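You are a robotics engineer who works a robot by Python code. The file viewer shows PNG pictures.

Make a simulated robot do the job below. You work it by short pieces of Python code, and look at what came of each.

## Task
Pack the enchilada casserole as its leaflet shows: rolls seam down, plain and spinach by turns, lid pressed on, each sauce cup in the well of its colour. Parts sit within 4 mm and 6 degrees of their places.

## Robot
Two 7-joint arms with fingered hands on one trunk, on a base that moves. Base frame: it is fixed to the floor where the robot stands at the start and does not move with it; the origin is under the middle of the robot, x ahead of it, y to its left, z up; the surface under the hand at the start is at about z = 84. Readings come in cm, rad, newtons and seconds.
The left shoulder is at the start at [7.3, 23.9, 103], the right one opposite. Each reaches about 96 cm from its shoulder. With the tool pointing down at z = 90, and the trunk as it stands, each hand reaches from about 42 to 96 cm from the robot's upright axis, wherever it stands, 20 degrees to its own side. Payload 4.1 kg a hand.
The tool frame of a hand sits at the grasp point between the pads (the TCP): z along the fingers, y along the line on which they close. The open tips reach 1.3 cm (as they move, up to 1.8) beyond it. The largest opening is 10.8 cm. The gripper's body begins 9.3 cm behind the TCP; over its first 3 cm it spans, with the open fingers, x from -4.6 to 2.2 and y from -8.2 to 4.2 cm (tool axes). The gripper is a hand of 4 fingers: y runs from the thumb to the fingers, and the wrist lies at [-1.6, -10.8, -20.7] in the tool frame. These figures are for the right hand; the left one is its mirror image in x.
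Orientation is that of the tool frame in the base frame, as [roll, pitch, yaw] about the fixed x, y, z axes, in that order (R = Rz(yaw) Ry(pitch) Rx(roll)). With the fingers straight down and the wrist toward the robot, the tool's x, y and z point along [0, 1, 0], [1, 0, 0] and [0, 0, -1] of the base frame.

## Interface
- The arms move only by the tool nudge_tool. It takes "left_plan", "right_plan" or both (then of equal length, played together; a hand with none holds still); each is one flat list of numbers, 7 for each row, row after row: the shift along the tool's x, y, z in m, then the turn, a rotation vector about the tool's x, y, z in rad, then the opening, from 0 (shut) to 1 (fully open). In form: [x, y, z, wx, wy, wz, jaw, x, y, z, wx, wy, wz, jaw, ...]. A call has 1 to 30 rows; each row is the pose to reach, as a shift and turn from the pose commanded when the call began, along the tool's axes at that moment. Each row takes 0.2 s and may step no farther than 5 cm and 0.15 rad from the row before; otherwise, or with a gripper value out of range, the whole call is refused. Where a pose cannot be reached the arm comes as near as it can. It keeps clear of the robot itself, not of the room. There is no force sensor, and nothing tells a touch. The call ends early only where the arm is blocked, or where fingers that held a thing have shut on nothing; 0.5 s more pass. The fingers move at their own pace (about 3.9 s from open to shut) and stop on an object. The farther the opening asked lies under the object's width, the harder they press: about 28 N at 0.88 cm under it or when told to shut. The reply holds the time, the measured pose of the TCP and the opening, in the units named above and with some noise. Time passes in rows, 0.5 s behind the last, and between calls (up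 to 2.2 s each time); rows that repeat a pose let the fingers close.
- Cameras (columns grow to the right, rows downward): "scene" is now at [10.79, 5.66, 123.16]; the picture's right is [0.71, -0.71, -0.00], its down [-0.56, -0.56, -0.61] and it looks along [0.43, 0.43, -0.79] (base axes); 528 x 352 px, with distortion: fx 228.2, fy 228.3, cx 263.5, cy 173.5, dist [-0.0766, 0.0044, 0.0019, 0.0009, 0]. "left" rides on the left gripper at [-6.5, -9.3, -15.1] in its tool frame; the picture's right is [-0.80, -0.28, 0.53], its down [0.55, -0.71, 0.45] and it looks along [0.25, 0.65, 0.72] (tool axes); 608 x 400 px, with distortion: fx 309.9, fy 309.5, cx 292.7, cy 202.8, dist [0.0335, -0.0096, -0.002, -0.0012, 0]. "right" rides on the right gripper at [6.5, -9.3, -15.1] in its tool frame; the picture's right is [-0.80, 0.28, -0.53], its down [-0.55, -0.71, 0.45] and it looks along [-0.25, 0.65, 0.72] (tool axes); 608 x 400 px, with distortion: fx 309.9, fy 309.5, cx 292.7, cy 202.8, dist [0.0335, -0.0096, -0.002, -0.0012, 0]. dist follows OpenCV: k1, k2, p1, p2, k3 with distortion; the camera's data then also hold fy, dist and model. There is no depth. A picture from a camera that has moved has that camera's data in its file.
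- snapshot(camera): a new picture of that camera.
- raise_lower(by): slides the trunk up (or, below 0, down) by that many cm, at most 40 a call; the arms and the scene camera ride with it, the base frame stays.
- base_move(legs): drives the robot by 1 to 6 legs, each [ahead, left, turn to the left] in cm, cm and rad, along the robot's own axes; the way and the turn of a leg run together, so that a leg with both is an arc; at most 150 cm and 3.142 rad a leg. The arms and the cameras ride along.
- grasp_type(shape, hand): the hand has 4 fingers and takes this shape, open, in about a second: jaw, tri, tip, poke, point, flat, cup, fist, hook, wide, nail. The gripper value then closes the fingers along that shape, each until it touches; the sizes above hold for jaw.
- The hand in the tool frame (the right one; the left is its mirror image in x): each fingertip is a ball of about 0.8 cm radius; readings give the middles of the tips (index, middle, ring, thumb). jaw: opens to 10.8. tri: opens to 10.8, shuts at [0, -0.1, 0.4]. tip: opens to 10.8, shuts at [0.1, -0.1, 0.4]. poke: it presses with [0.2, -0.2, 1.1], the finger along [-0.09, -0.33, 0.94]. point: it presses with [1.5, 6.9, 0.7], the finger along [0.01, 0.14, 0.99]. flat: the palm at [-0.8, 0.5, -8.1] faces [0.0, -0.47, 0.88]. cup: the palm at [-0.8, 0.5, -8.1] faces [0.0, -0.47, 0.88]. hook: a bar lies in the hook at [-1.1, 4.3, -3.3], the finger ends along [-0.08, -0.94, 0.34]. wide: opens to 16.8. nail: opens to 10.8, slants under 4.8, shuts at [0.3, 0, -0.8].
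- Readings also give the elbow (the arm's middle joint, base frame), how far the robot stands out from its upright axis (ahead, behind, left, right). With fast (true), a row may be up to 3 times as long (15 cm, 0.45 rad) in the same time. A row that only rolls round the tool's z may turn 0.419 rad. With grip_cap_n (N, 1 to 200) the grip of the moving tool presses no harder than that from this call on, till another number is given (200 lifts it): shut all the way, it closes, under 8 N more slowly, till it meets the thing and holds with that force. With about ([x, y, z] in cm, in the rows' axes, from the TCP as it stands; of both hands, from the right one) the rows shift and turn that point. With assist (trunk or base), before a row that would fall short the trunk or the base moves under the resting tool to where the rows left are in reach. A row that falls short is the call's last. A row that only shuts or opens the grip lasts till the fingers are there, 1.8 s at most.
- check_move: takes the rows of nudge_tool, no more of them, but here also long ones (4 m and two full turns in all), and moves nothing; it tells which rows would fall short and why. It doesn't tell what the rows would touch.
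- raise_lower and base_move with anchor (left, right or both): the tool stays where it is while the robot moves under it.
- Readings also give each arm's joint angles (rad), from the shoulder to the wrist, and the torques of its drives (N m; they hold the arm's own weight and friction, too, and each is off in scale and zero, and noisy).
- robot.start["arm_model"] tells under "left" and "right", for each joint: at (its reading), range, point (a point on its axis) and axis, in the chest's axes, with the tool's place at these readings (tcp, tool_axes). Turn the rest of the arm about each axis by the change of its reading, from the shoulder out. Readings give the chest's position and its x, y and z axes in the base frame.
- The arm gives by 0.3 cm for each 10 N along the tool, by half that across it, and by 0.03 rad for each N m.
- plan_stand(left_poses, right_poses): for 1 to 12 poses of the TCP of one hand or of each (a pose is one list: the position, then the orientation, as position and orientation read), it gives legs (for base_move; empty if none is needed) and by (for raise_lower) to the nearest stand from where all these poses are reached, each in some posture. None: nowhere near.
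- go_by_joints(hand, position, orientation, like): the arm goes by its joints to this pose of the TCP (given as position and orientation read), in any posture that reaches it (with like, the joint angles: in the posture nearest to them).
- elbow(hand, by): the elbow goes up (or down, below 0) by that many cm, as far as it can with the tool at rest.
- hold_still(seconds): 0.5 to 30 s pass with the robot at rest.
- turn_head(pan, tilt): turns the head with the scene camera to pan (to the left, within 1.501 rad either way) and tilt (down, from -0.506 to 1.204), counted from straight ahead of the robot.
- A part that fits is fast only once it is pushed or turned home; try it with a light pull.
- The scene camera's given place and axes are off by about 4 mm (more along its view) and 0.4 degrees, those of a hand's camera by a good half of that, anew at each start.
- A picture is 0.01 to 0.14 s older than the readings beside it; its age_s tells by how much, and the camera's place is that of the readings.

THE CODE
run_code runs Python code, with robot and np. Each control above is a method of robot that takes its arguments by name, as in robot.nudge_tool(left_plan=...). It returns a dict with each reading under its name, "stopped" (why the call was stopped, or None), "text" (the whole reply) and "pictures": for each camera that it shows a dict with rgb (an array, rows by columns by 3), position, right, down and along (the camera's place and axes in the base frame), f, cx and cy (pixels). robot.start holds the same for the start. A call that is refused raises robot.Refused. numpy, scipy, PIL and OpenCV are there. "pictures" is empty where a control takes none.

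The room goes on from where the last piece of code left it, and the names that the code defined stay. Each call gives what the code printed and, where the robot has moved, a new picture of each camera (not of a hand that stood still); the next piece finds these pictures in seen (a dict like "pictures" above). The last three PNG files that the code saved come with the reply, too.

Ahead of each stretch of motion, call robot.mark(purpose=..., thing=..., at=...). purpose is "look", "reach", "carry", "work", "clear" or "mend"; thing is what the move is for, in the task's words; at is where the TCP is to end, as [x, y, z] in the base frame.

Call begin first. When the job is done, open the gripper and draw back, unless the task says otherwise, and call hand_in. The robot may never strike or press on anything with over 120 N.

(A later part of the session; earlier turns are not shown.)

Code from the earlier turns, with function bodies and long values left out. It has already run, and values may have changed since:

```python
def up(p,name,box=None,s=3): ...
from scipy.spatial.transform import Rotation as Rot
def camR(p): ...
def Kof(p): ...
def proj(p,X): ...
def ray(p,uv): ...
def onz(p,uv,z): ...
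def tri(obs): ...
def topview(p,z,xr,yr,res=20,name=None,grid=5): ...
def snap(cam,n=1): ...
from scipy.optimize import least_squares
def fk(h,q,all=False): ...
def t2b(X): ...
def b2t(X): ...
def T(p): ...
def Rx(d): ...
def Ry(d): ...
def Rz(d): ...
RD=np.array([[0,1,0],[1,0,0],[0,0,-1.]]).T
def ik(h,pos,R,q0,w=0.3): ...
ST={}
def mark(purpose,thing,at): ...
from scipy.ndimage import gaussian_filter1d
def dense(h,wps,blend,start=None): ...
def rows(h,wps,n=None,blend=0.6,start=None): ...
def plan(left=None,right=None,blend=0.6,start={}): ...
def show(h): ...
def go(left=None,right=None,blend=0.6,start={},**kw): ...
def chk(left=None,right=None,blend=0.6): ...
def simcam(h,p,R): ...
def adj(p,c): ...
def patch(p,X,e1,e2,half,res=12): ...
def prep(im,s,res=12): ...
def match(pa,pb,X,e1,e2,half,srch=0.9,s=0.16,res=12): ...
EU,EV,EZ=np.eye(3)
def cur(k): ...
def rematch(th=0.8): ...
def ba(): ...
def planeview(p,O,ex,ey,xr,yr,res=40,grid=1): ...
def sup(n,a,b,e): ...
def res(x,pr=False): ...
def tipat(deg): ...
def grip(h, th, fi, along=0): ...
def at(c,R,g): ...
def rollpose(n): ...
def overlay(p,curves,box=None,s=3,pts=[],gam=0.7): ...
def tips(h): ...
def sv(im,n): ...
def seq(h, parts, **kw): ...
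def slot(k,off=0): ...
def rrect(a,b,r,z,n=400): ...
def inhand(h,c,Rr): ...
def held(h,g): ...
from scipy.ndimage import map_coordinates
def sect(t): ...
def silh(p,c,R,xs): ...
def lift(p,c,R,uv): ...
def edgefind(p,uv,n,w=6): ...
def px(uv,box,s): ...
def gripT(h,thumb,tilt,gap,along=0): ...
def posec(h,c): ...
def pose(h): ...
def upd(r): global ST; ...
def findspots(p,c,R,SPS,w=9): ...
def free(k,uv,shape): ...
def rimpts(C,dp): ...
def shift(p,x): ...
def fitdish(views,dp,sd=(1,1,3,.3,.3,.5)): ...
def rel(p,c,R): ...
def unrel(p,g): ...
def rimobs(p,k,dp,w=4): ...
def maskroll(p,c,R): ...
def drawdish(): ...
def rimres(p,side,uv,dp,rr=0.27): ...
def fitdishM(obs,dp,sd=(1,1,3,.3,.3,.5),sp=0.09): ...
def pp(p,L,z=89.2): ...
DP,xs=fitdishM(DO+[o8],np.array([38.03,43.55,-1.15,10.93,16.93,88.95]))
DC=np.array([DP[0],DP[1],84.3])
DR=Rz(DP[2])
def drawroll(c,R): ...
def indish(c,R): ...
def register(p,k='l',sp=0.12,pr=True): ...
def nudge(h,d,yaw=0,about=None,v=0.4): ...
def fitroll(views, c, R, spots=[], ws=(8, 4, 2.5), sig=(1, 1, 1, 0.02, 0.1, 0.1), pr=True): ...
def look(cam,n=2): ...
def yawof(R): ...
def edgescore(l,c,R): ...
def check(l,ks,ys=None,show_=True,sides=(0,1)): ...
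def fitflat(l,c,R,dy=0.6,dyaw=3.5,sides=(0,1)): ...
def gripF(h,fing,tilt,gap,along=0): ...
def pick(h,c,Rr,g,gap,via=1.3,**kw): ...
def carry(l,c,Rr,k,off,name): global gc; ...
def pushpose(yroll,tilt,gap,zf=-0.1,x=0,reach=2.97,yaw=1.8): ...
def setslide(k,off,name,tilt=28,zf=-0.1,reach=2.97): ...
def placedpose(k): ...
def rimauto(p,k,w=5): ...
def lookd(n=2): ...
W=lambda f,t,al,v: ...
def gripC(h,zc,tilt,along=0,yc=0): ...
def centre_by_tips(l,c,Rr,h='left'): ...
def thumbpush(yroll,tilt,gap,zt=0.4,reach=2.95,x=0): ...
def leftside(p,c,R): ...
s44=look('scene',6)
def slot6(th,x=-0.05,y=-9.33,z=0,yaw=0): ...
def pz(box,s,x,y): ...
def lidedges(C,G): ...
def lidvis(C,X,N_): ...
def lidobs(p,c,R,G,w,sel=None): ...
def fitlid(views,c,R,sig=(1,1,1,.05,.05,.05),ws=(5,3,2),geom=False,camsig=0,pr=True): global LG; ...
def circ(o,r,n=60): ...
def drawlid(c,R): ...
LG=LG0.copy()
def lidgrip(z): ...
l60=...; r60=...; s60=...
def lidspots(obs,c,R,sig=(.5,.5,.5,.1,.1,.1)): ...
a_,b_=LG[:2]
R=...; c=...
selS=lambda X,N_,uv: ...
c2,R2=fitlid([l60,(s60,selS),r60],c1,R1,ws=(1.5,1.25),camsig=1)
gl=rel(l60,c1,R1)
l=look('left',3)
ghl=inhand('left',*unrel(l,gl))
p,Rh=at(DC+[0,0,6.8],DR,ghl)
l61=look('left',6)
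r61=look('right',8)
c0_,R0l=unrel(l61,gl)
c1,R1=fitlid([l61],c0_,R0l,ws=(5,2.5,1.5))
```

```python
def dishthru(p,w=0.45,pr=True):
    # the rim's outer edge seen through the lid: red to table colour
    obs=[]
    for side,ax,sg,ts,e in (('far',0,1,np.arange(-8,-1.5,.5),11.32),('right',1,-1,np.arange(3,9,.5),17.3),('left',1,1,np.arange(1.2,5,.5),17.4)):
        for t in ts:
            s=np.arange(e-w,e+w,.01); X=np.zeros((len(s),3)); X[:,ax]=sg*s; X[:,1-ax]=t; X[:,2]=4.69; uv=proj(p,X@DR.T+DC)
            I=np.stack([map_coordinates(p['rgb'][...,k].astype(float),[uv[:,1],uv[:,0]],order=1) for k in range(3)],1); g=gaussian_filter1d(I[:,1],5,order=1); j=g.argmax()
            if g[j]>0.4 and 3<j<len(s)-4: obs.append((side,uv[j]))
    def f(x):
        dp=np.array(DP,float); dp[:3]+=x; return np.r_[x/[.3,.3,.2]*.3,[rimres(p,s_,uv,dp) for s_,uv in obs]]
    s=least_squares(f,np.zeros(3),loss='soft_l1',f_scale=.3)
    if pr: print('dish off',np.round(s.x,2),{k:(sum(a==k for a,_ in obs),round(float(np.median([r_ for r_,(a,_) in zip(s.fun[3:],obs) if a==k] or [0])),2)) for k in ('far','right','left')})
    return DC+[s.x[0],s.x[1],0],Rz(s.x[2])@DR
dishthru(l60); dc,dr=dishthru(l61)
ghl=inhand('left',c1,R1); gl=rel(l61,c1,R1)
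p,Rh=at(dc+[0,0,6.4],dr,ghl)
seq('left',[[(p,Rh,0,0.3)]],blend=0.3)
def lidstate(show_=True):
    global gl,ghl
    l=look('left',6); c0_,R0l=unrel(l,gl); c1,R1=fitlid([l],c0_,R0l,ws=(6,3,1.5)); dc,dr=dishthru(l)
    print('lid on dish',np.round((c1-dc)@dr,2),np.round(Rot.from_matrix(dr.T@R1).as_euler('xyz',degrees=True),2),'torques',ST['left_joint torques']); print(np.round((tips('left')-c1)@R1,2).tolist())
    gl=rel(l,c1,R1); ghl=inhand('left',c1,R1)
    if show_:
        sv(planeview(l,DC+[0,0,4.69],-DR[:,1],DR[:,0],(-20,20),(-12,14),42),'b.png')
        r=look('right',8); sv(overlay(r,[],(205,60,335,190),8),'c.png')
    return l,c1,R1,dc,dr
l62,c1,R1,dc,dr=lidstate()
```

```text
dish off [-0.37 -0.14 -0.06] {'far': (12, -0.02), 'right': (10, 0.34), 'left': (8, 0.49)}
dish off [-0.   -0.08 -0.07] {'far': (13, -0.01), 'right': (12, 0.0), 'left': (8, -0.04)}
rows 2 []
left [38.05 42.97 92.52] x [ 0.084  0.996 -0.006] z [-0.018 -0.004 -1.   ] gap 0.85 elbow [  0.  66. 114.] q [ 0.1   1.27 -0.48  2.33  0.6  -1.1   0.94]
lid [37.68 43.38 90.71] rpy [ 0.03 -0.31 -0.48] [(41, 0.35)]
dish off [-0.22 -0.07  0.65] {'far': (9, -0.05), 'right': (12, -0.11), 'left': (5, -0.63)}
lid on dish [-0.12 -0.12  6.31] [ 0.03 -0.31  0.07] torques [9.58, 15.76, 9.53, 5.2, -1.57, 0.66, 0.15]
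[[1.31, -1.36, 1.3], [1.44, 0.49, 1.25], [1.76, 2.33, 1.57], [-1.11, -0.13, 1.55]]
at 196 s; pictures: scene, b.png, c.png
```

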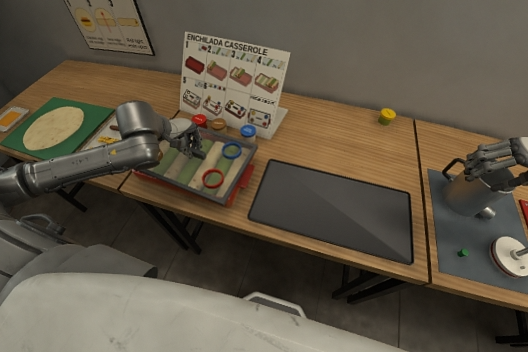

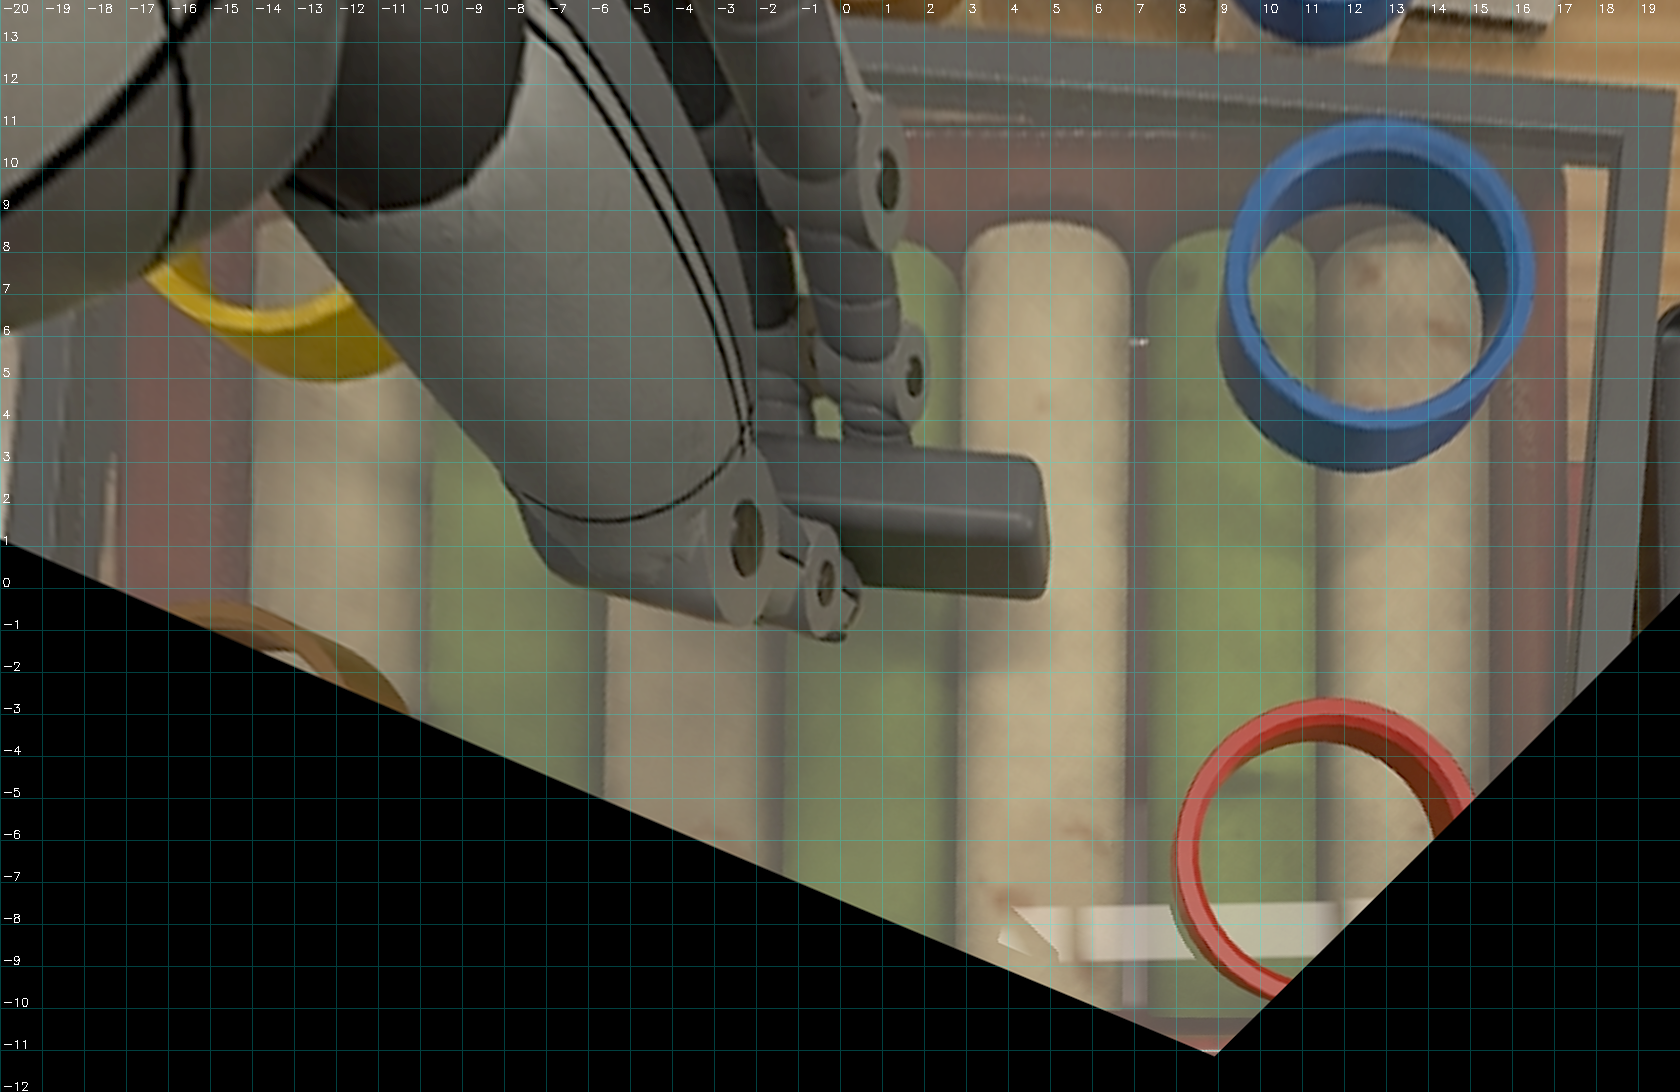

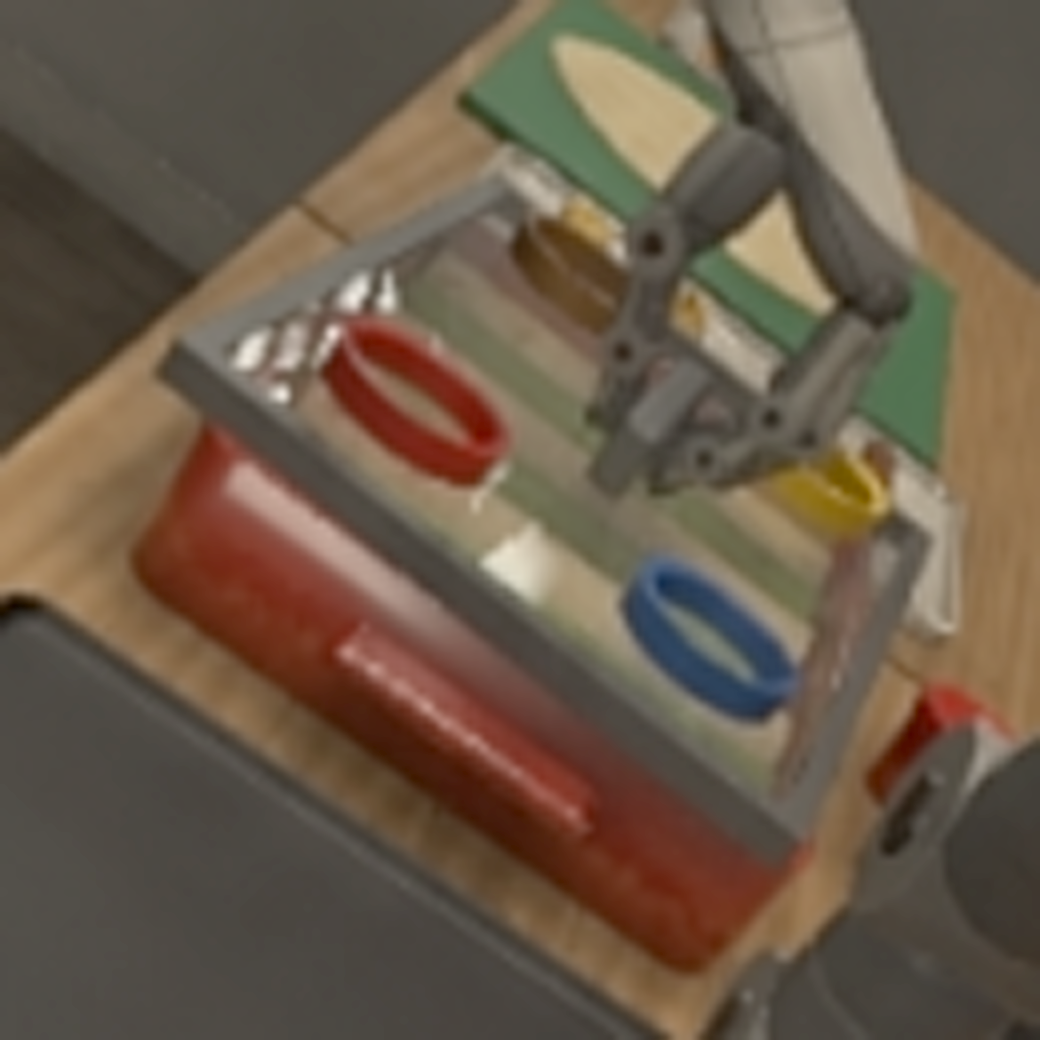

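```python
def lidscore(p,c,R):
    C=R.T@(p['position']-c); X,D,N_=lidedges(C,LG); uv=proj(p,X@R.T+c); t=proj(p,(X+.05*D)@R.T+c)-uv; t/=np.linalg.norm(t,axis=1)[:,None]+1e-9; n=np.c_[-t[:,1],t[:,0]]
    ok=lidvis(C,X,N_)&free(p.get('k'),uv,p['rgb'].shape); e,g=edgefind(p,uv[ok],n[ok],2.5); return (np.minimum(g,12)*(np.linalg.norm(e-uv[ok],axis=1)<1.1)).sum()
def findlid(l,c,R,yaws=np.arange(-6,6.1,1.5)):
    o=[fitlid([l],c,Rz(a)@R,ws=(7,3,1.5),pr=False) for a in yaws]; sc=[lidscore(l,*x) for x in o]; print(np.round(sc))
    return fitlid([l],*o[int(np.argmax(sc))],ws=(2,1.5))
def lidstate(show_=True):
    global gl,ghl
    l=look('left',6); c1,R1=findlid(l,*unrel(l,gl)); dc,dr=dishthru(l)
    print('lid on dish',np.round((c1-dc)@dr,2),np.round(Rot.from_matrix(dr.T@R1).as_euler('xyz',degrees=True),2),'torques',ST['left_joint torques']); print(np.round((tips('left')-c1)@R1,2).tolist())
    gl=rel(l,c1,R1); ghl=inhand('left',c1,R1); print('in hand',np.round(Rot.from_matrix(RD@ghl[1].T).as_euler('xyz',degrees=True),2),ST['left_fingertips'])
    if show_:
        sv(overlay(l,drawlid(c1,R1)+drawdish(),None,2.4),'a.png')
        sv(planeview(l,DC+[0,0,4.69],-DR[:,1],DR[:,0],(-20,20),(-12,14),42),'b.png')
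        r=look('right',8); sv(overlay(r,[],(205,60,335,190),7),'c.png')
    return l,c1,R1,dc,dr
l63,c1,R1,dc,dr=lidstate()
```

```text
[864. 864. 863. 382. 287. 274. 263. 243. 268.]
lid [37.92 43.43 90.77] rpy [ 0.11  0.07 -6.17] [(77, 0.09)]
dish off [-0.21 -0.08  0.68] {'far': (9, -0.06), 'right': (12, -0.1), 'left': (5, -0.61)}
lid on dish [ 0.12 -0.06  6.37] [ 0.11  0.07 -5.65] torques [9.58, 15.76, 9.53, 5.2, -1.57, 0.66, 0.15]
[[1.19, -1.3, 1.24], [1.14, 0.55, 1.2], [1.28, 2.42, 1.51], [-1.33, -0.31, 1.48]]
in hand [ 0.44 -1.02 -1.3 ] [[-0.99, 1.11, 0.43], [0.86, 1.1, 0.46], [2.72, 1.27, 0.13], [0.05, -1.4, 0.23]]
at 196 s; pictures: a.png, b.png, c.png
```

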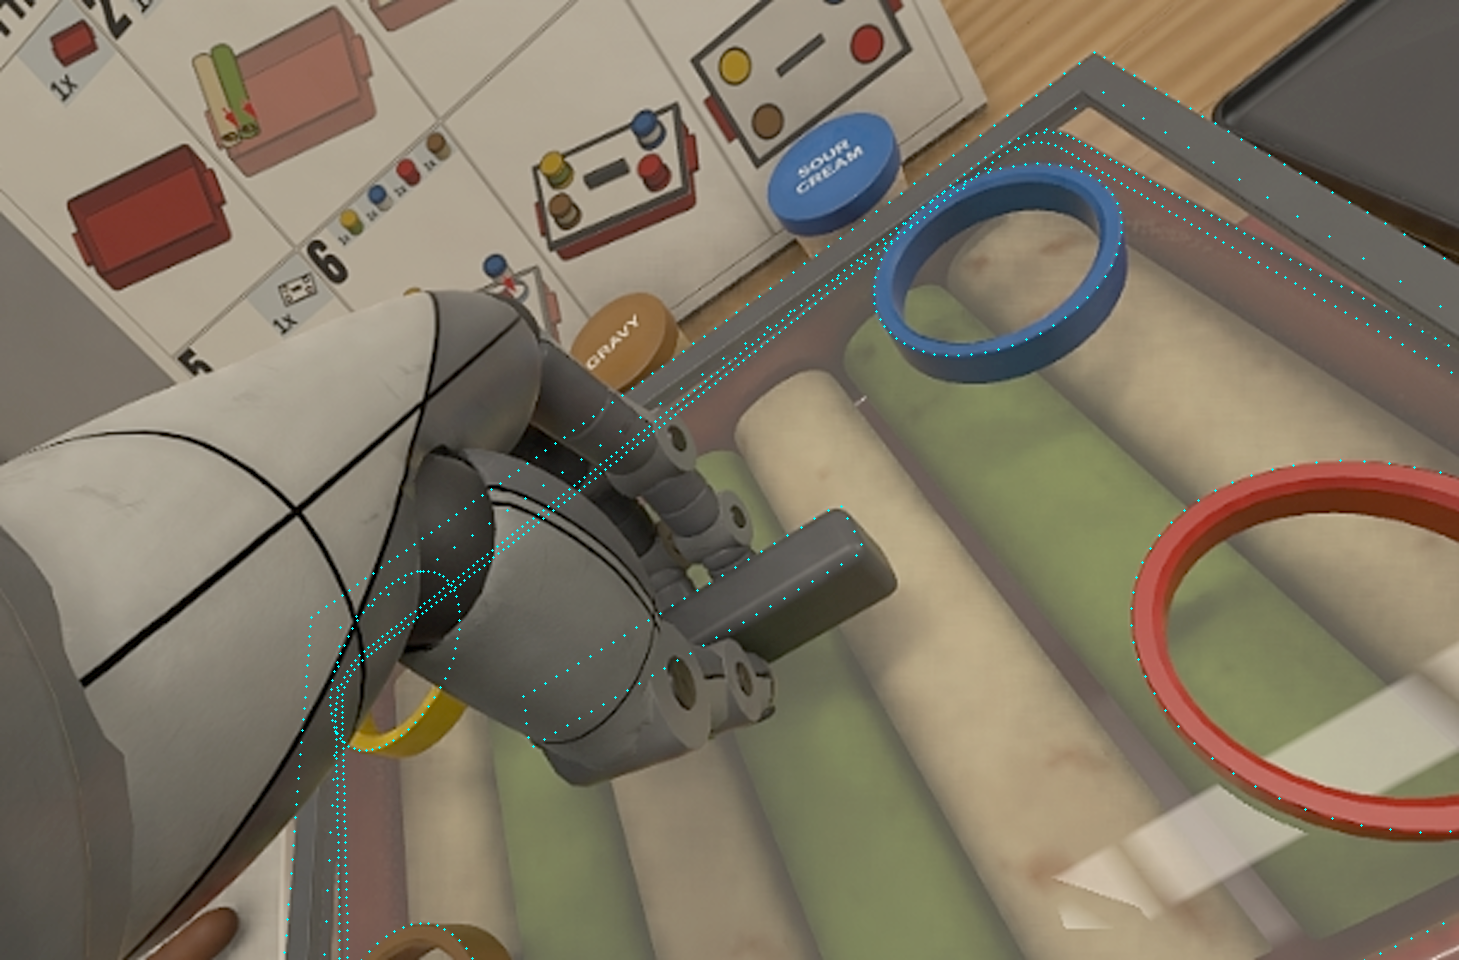

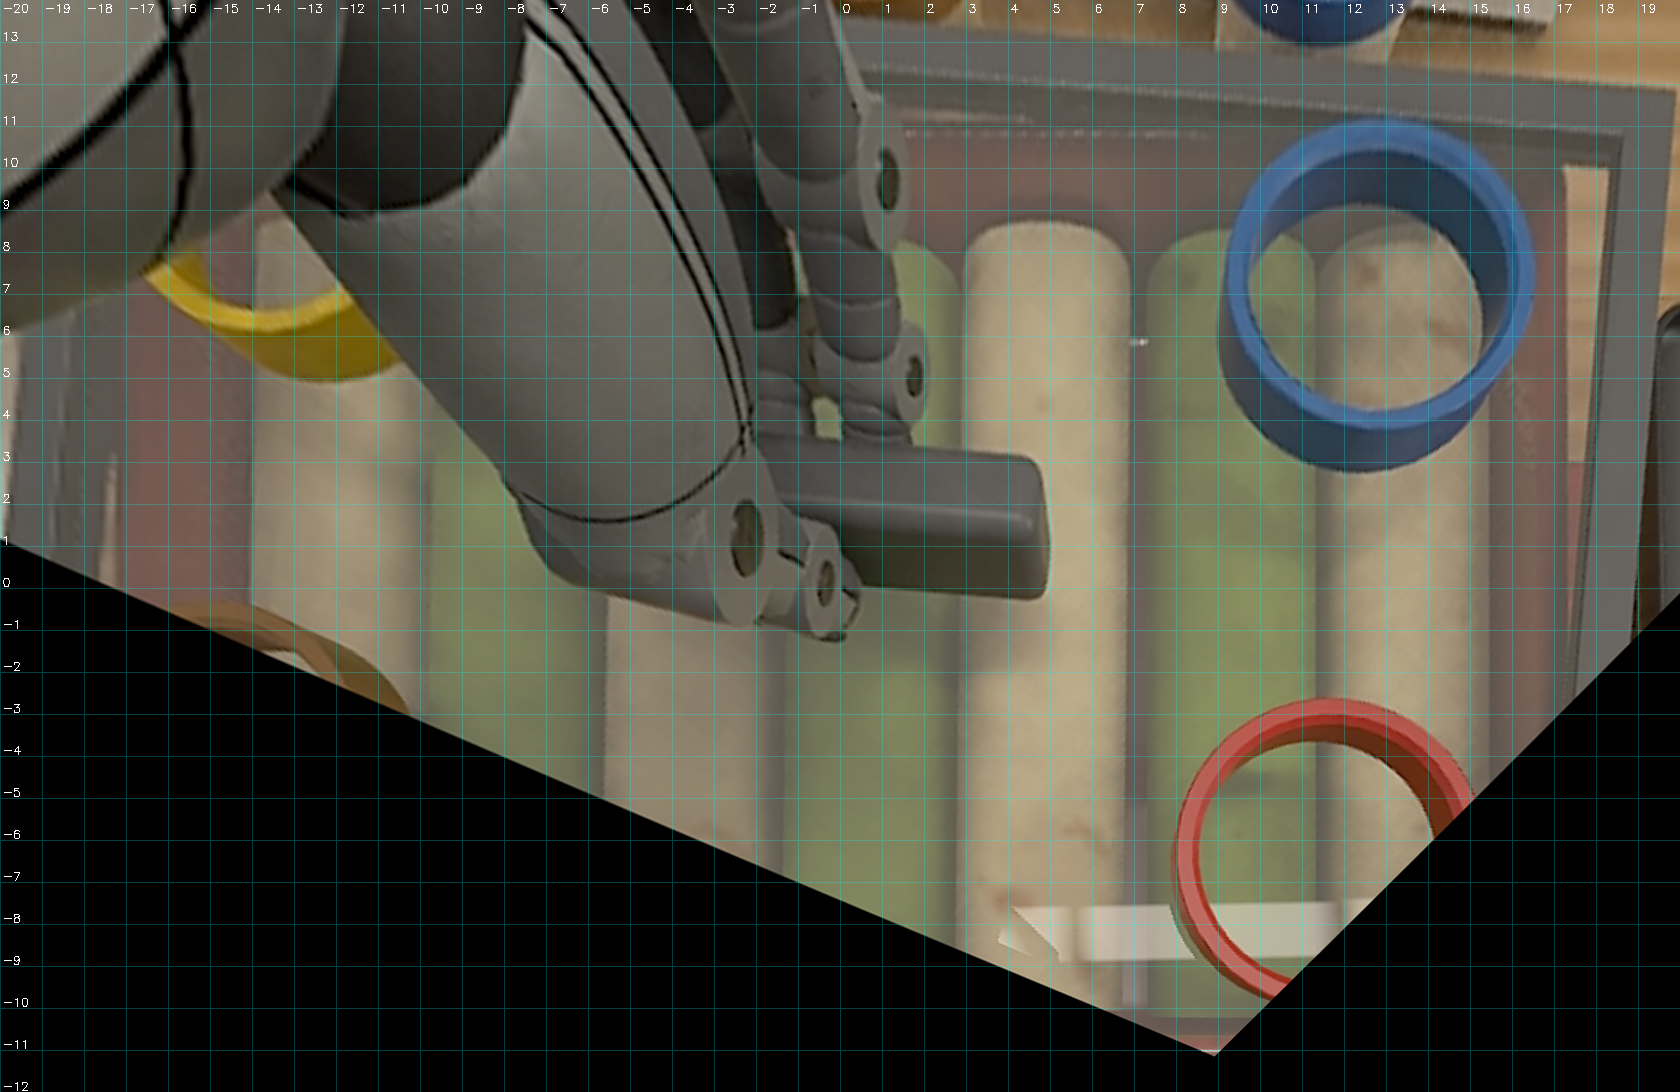

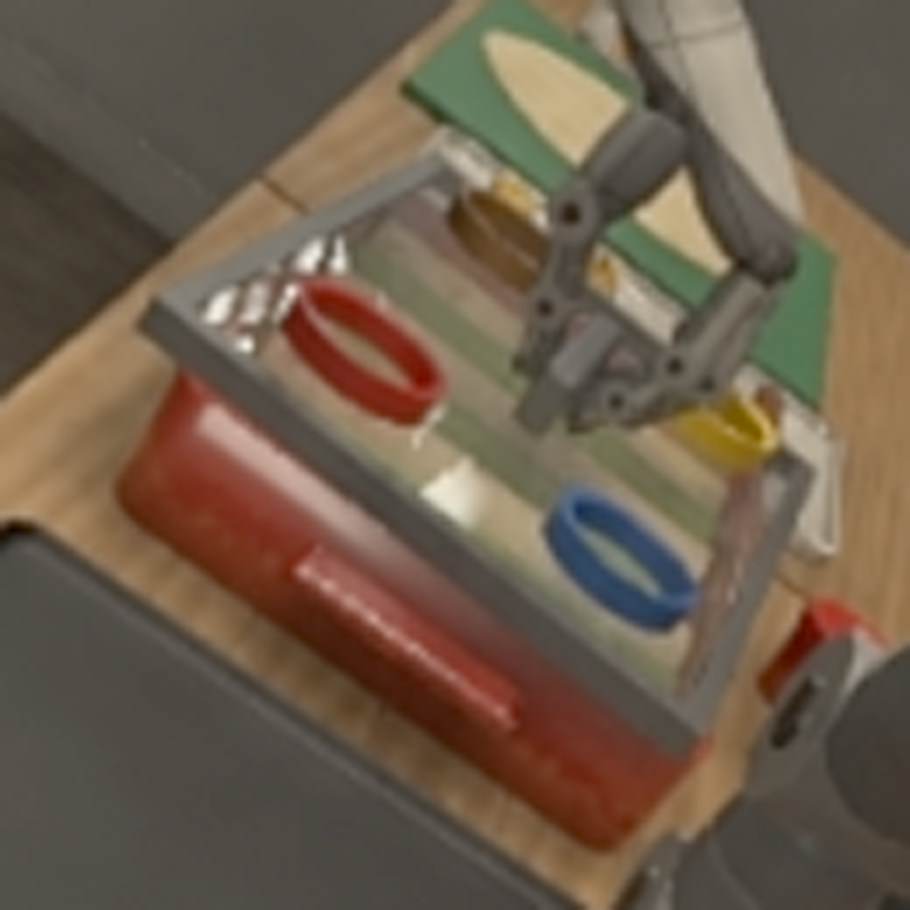

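```python
p,Rh=at(DC+[-0.2,-0.05,6.35],Rz(0.1)@DR,ghl)
seq('left',[[(p,Rh,0,0.1)]],blend=0.6)
l64,c1,R1,dc,dr=lidstate()
```

```text
rows 3 []
left [38.11 43.05 92.32] x [ 0.009  1.    -0.016] z [-0.017 -0.016 -1.   ] gap 0.91 elbow [  0.  65. 113.] q [ 0.1   1.25 -0.48  2.34  0.56 -1.15  1.01]
[241. 202. 280. 300. 862. 862. 862. 365. 313.]
lid [37.99 43.46 90.88] rpy [-0.27 -0.45 -0.34] [(76, 0.05)]
dish off [ 0.15 -0.36 -0.21] {'far': (13, -0.04), 'right': (11, 0.16), 'left': (8, 2.3)}
lid on dish [-0.18  0.25  6.48] [-0.27 -0.45  1.07] torques [9.74, 15.95, 9.8, 5.05, -1.69, 0.41, 0.17]
[[1.2, -0.95, 1.29], [1.15, 0.41, 1.19], [1.25, 2.35, 1.52], [-1.35, -0.39, 1.49]]
in hand [ 0.48 -1.53  0.17] [[-0.5, 1.15, 0.37], [0.86, 1.1, 0.46], [2.8, 1.19, 0.11], [0.05, -1.4, 0.23]]
at 197 s; pictures: scene, left, a.png, b.png, c.png
```

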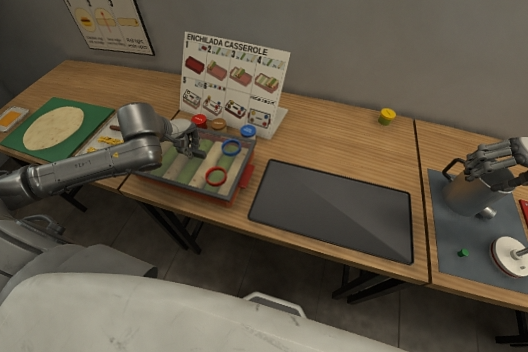

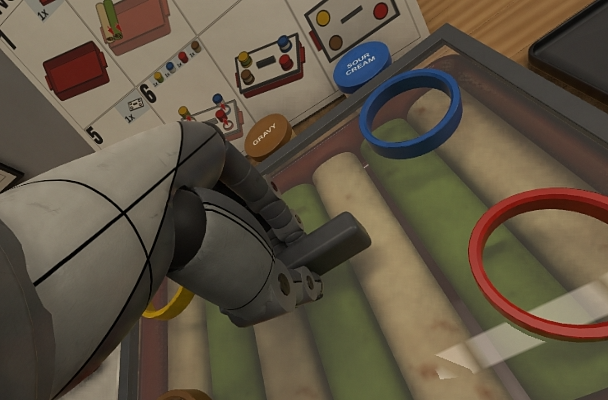

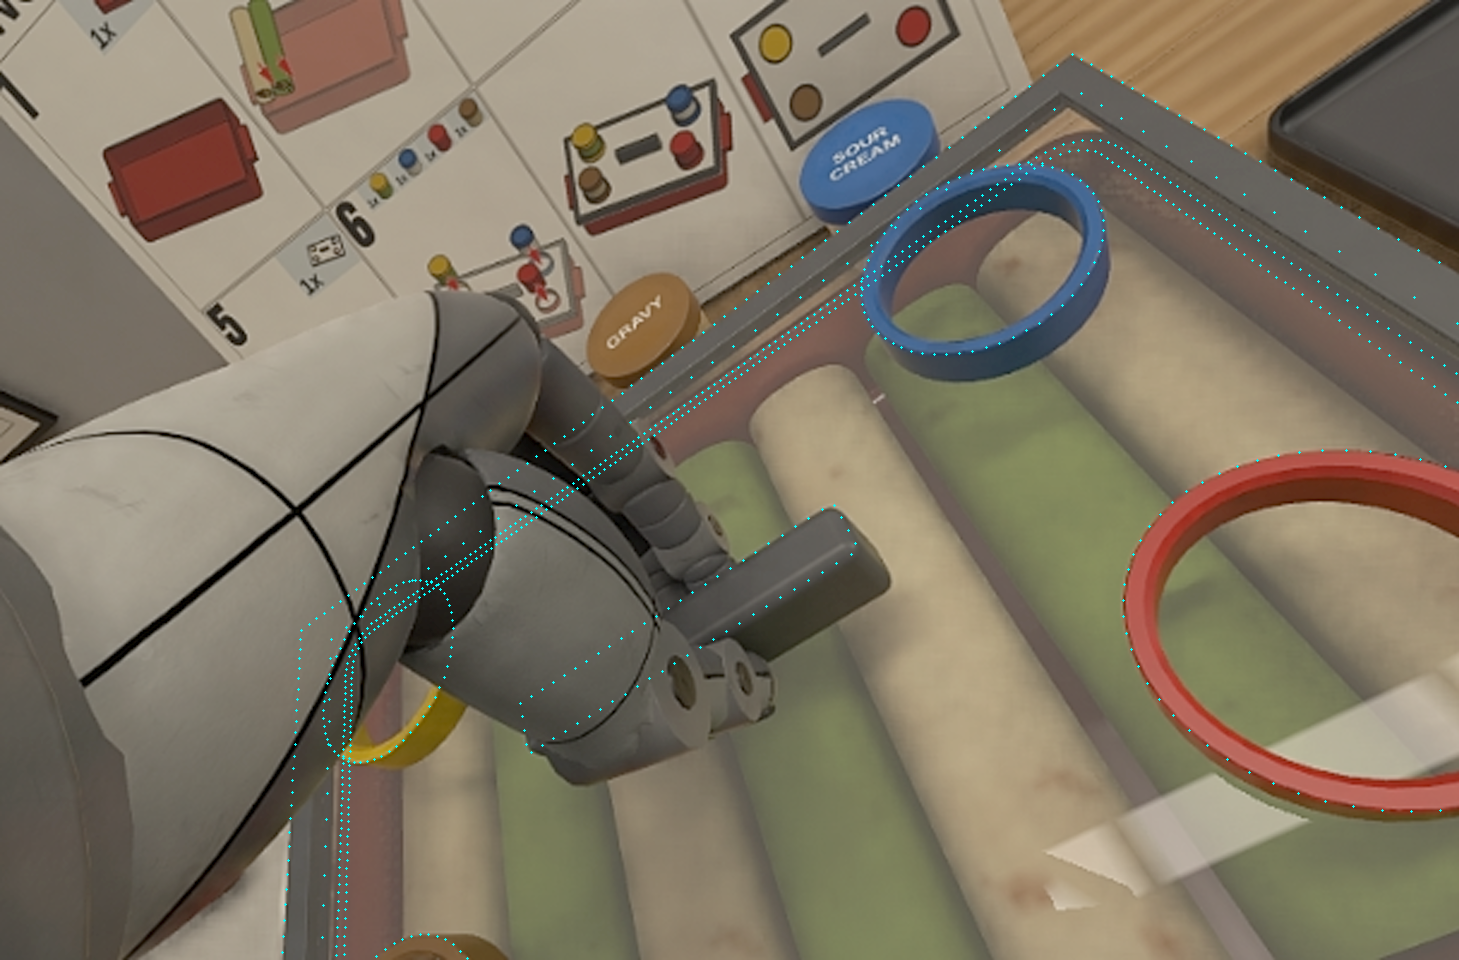

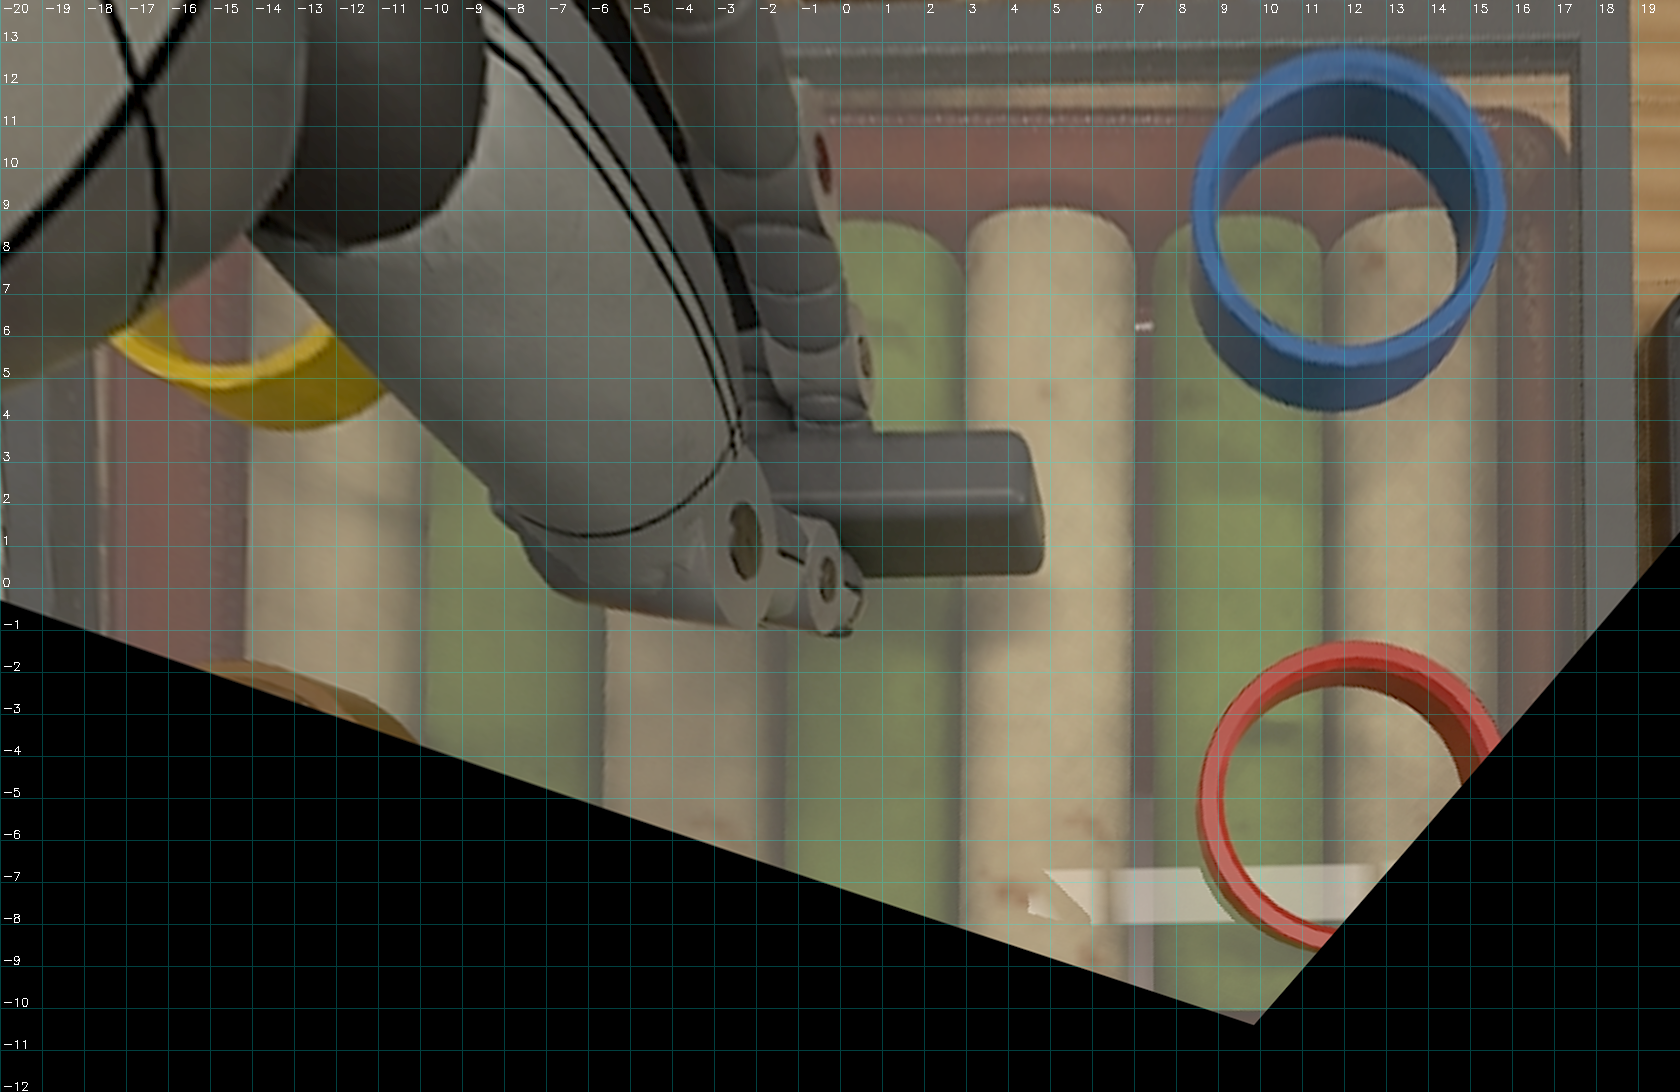

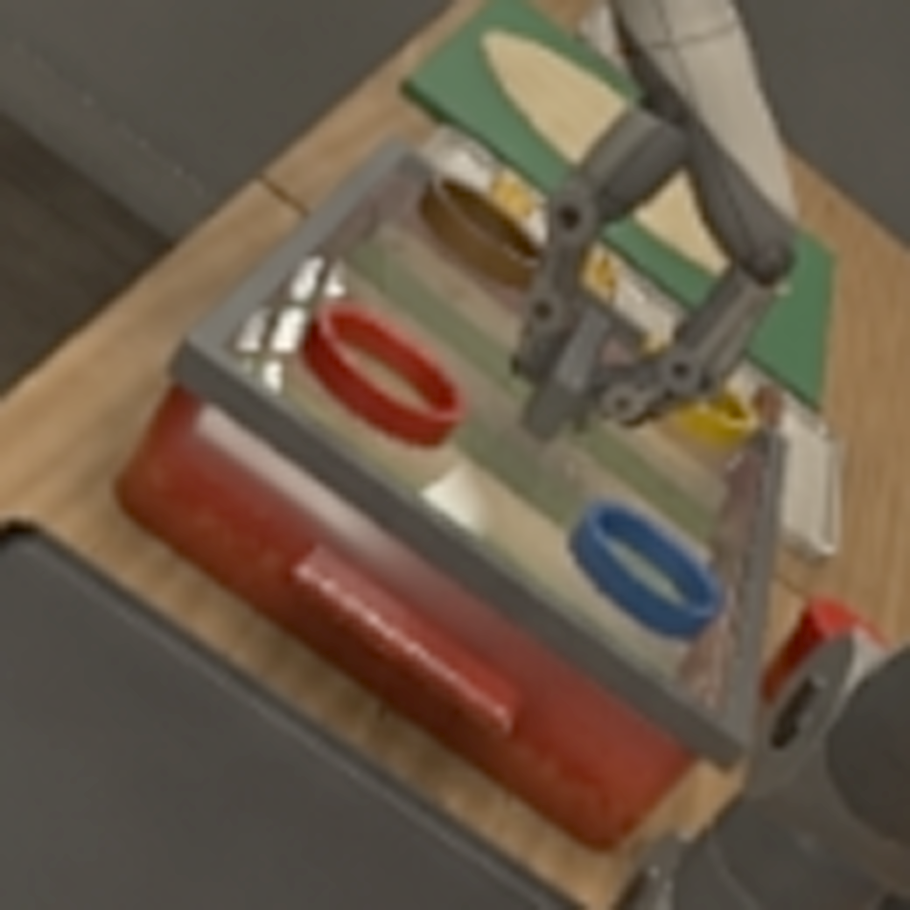

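```python
dcx=DC+[0.02,-0.18,0]; drx=Rz(-0.1)@DR
p,Rh=at(dcx+[0,0,6.42],drx,ghl)
seq('left',[[(p,Rh,0,0.1)],[(p-[0,0,0.7],Rh,0,0.25)]],blend=0.3)
l65,c1,R1,dc,dr=lidstate()
```

```text
rows 6 []
left [38.16 42.99 91.59] x [ 0.015  1.    -0.009] z [-0.028 -0.009 -1.   ] gap 0.94 elbow [  0.  65. 112.] q [ 0.1   1.24 -0.49  2.33  0.56 -1.15  1.  ]
[324. 321. 372. 850. 850. 850. 304. 335. 356.]
lid [37.89 43.61 90.1 ] rpy [ 0.06  0.17 -0.84] [(75, 0.05)]
dish off [0.17 0.19 0.25] {'far': (13, -0.02), 'right': (12, -0.01), 'left': (0, 0.0)}
lid on dish [-0.29 -0.16  5.7 ] [0.06 0.17 0.12] torques [8.13, 15.65, 9.51, 4.85, -1.75, 0.12, 0.22]
[[1.18, -0.89, 1.38], [1.34, 0.43, 1.26], [1.28, 2.36, 1.51], [-1.32, -0.42, 1.46]]
in hand [ 0.42 -1.57  0.09] [[-0.45, 1.09, 0.27], [0.87, 1.26, 0.37], [2.8, 1.19, 0.11], [0.02, -1.41, 0.25]]
at 199 s; pictures: scene, left, a.png, b.png, c.png
```

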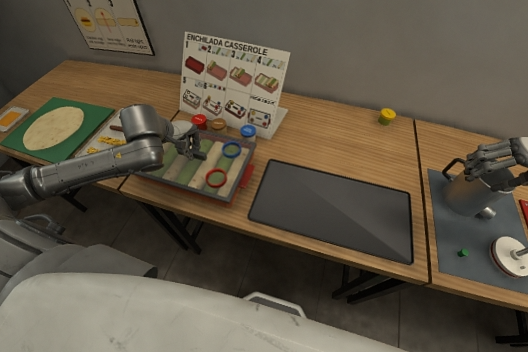

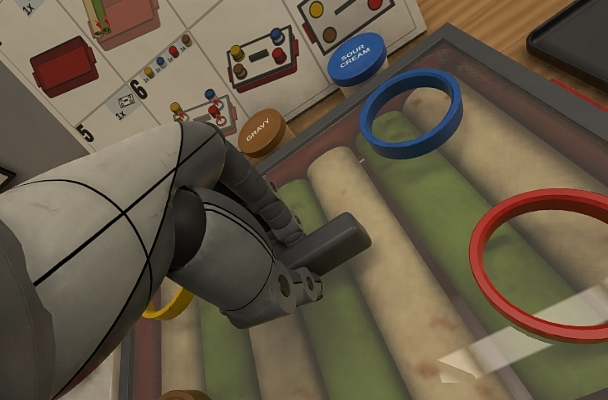

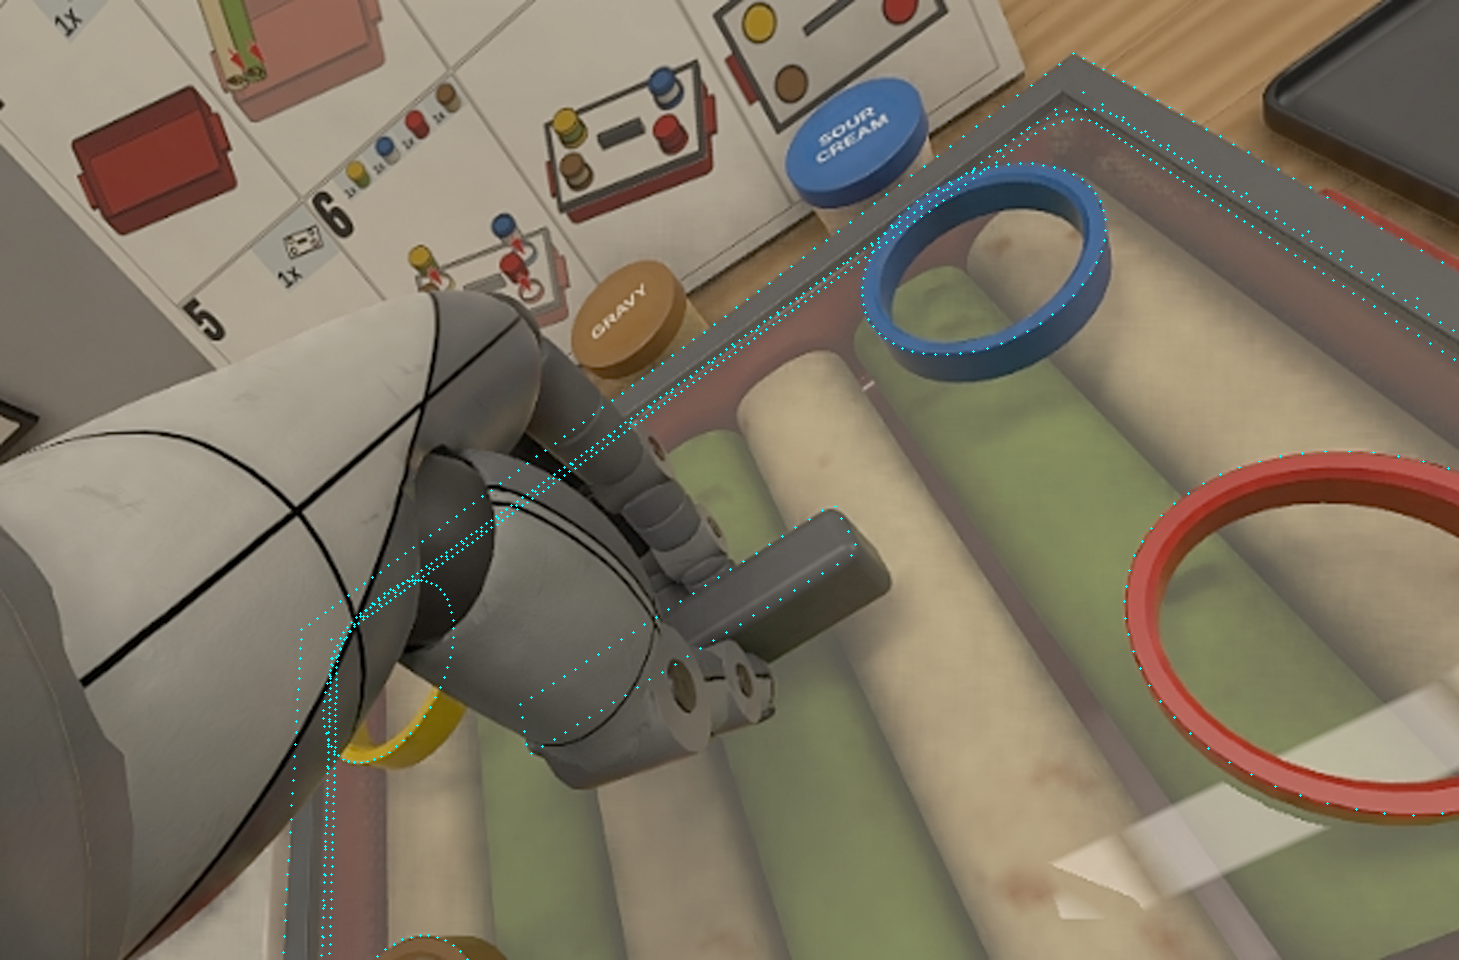

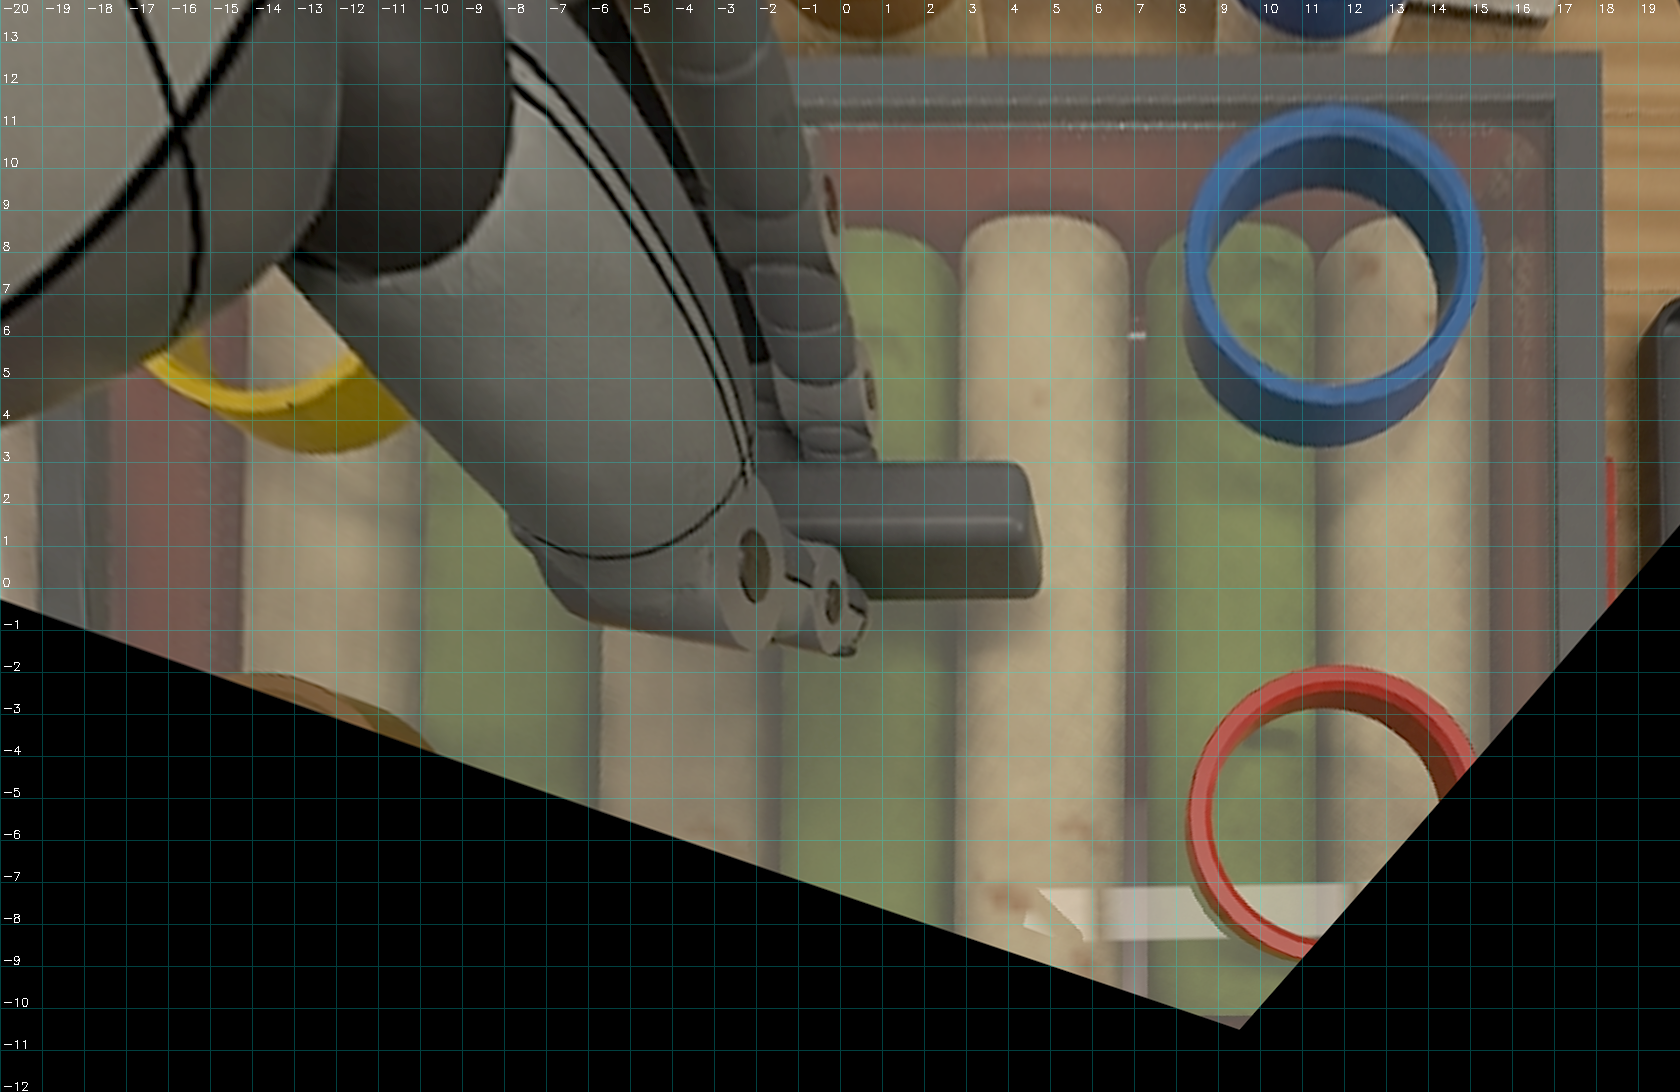

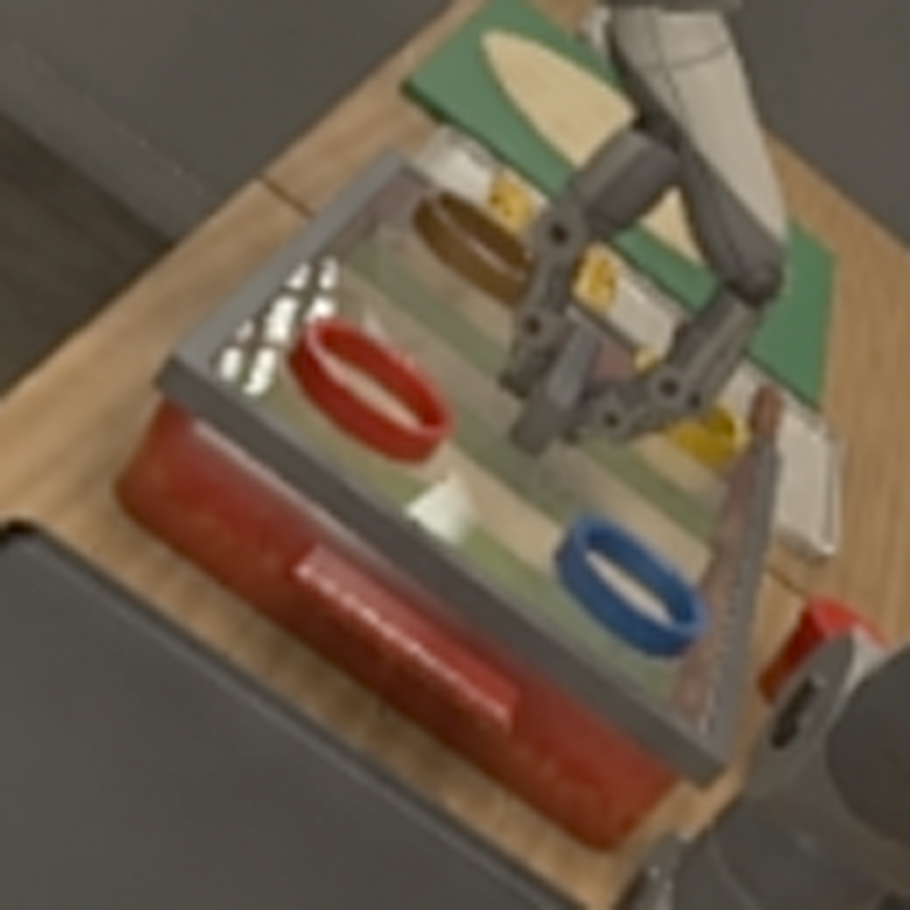

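```python
p0,R0_=pose('left')
mark('work','lid (press home)',p0-[0,0,0.5])
seq('left',[[(p0+[0.05,0,-1.45],R0_,0,0.3)]],blend=0.3)
l66,c1,R1,dc,dr=lidstate()
```

```text
rows 6 []
left [38.23 43.03 91.53] x [ 0.018  1.    -0.001] z [-0.024 -0.001 -1.   ] gap 0.93 elbow [  0.  65. 112.] q [ 0.11  1.23 -0.5   2.31  0.56 -1.15  0.99]
[332. 231. 354. 868. 856. 868. 333. 319. 317.]
lid [38.   43.53 90.04] rpy [ 0.08  0.   -0.86] [(75, 0.03)]
dish off [0.26 0.13 0.25] {'far': (13, -0.02), 'right': (12, -0.0), 'left': (0, 0.0)}
lid on dish [-0.27 -0.18  5.64] [0.08 0.   0.1 ] torques [0.22, 10.31, 0.09, 0.23, 1.24, -0.44, 0.13]
[[1.11, -1.14, 1.22], [1.31, 0.52, 1.33], [1.28, 2.4, 1.56], [-1.27, -0.38, 1.38]]
in hand [ 0.16 -1.51  0.03] [[-0.74, 0.97, 0.35], [0.92, 1.17, 0.23], [2.8, 1.13, 0.0], [0.02, -1.41, 0.25]]
at 201 s; pictures: scene, a.png, b.png, c.png
```

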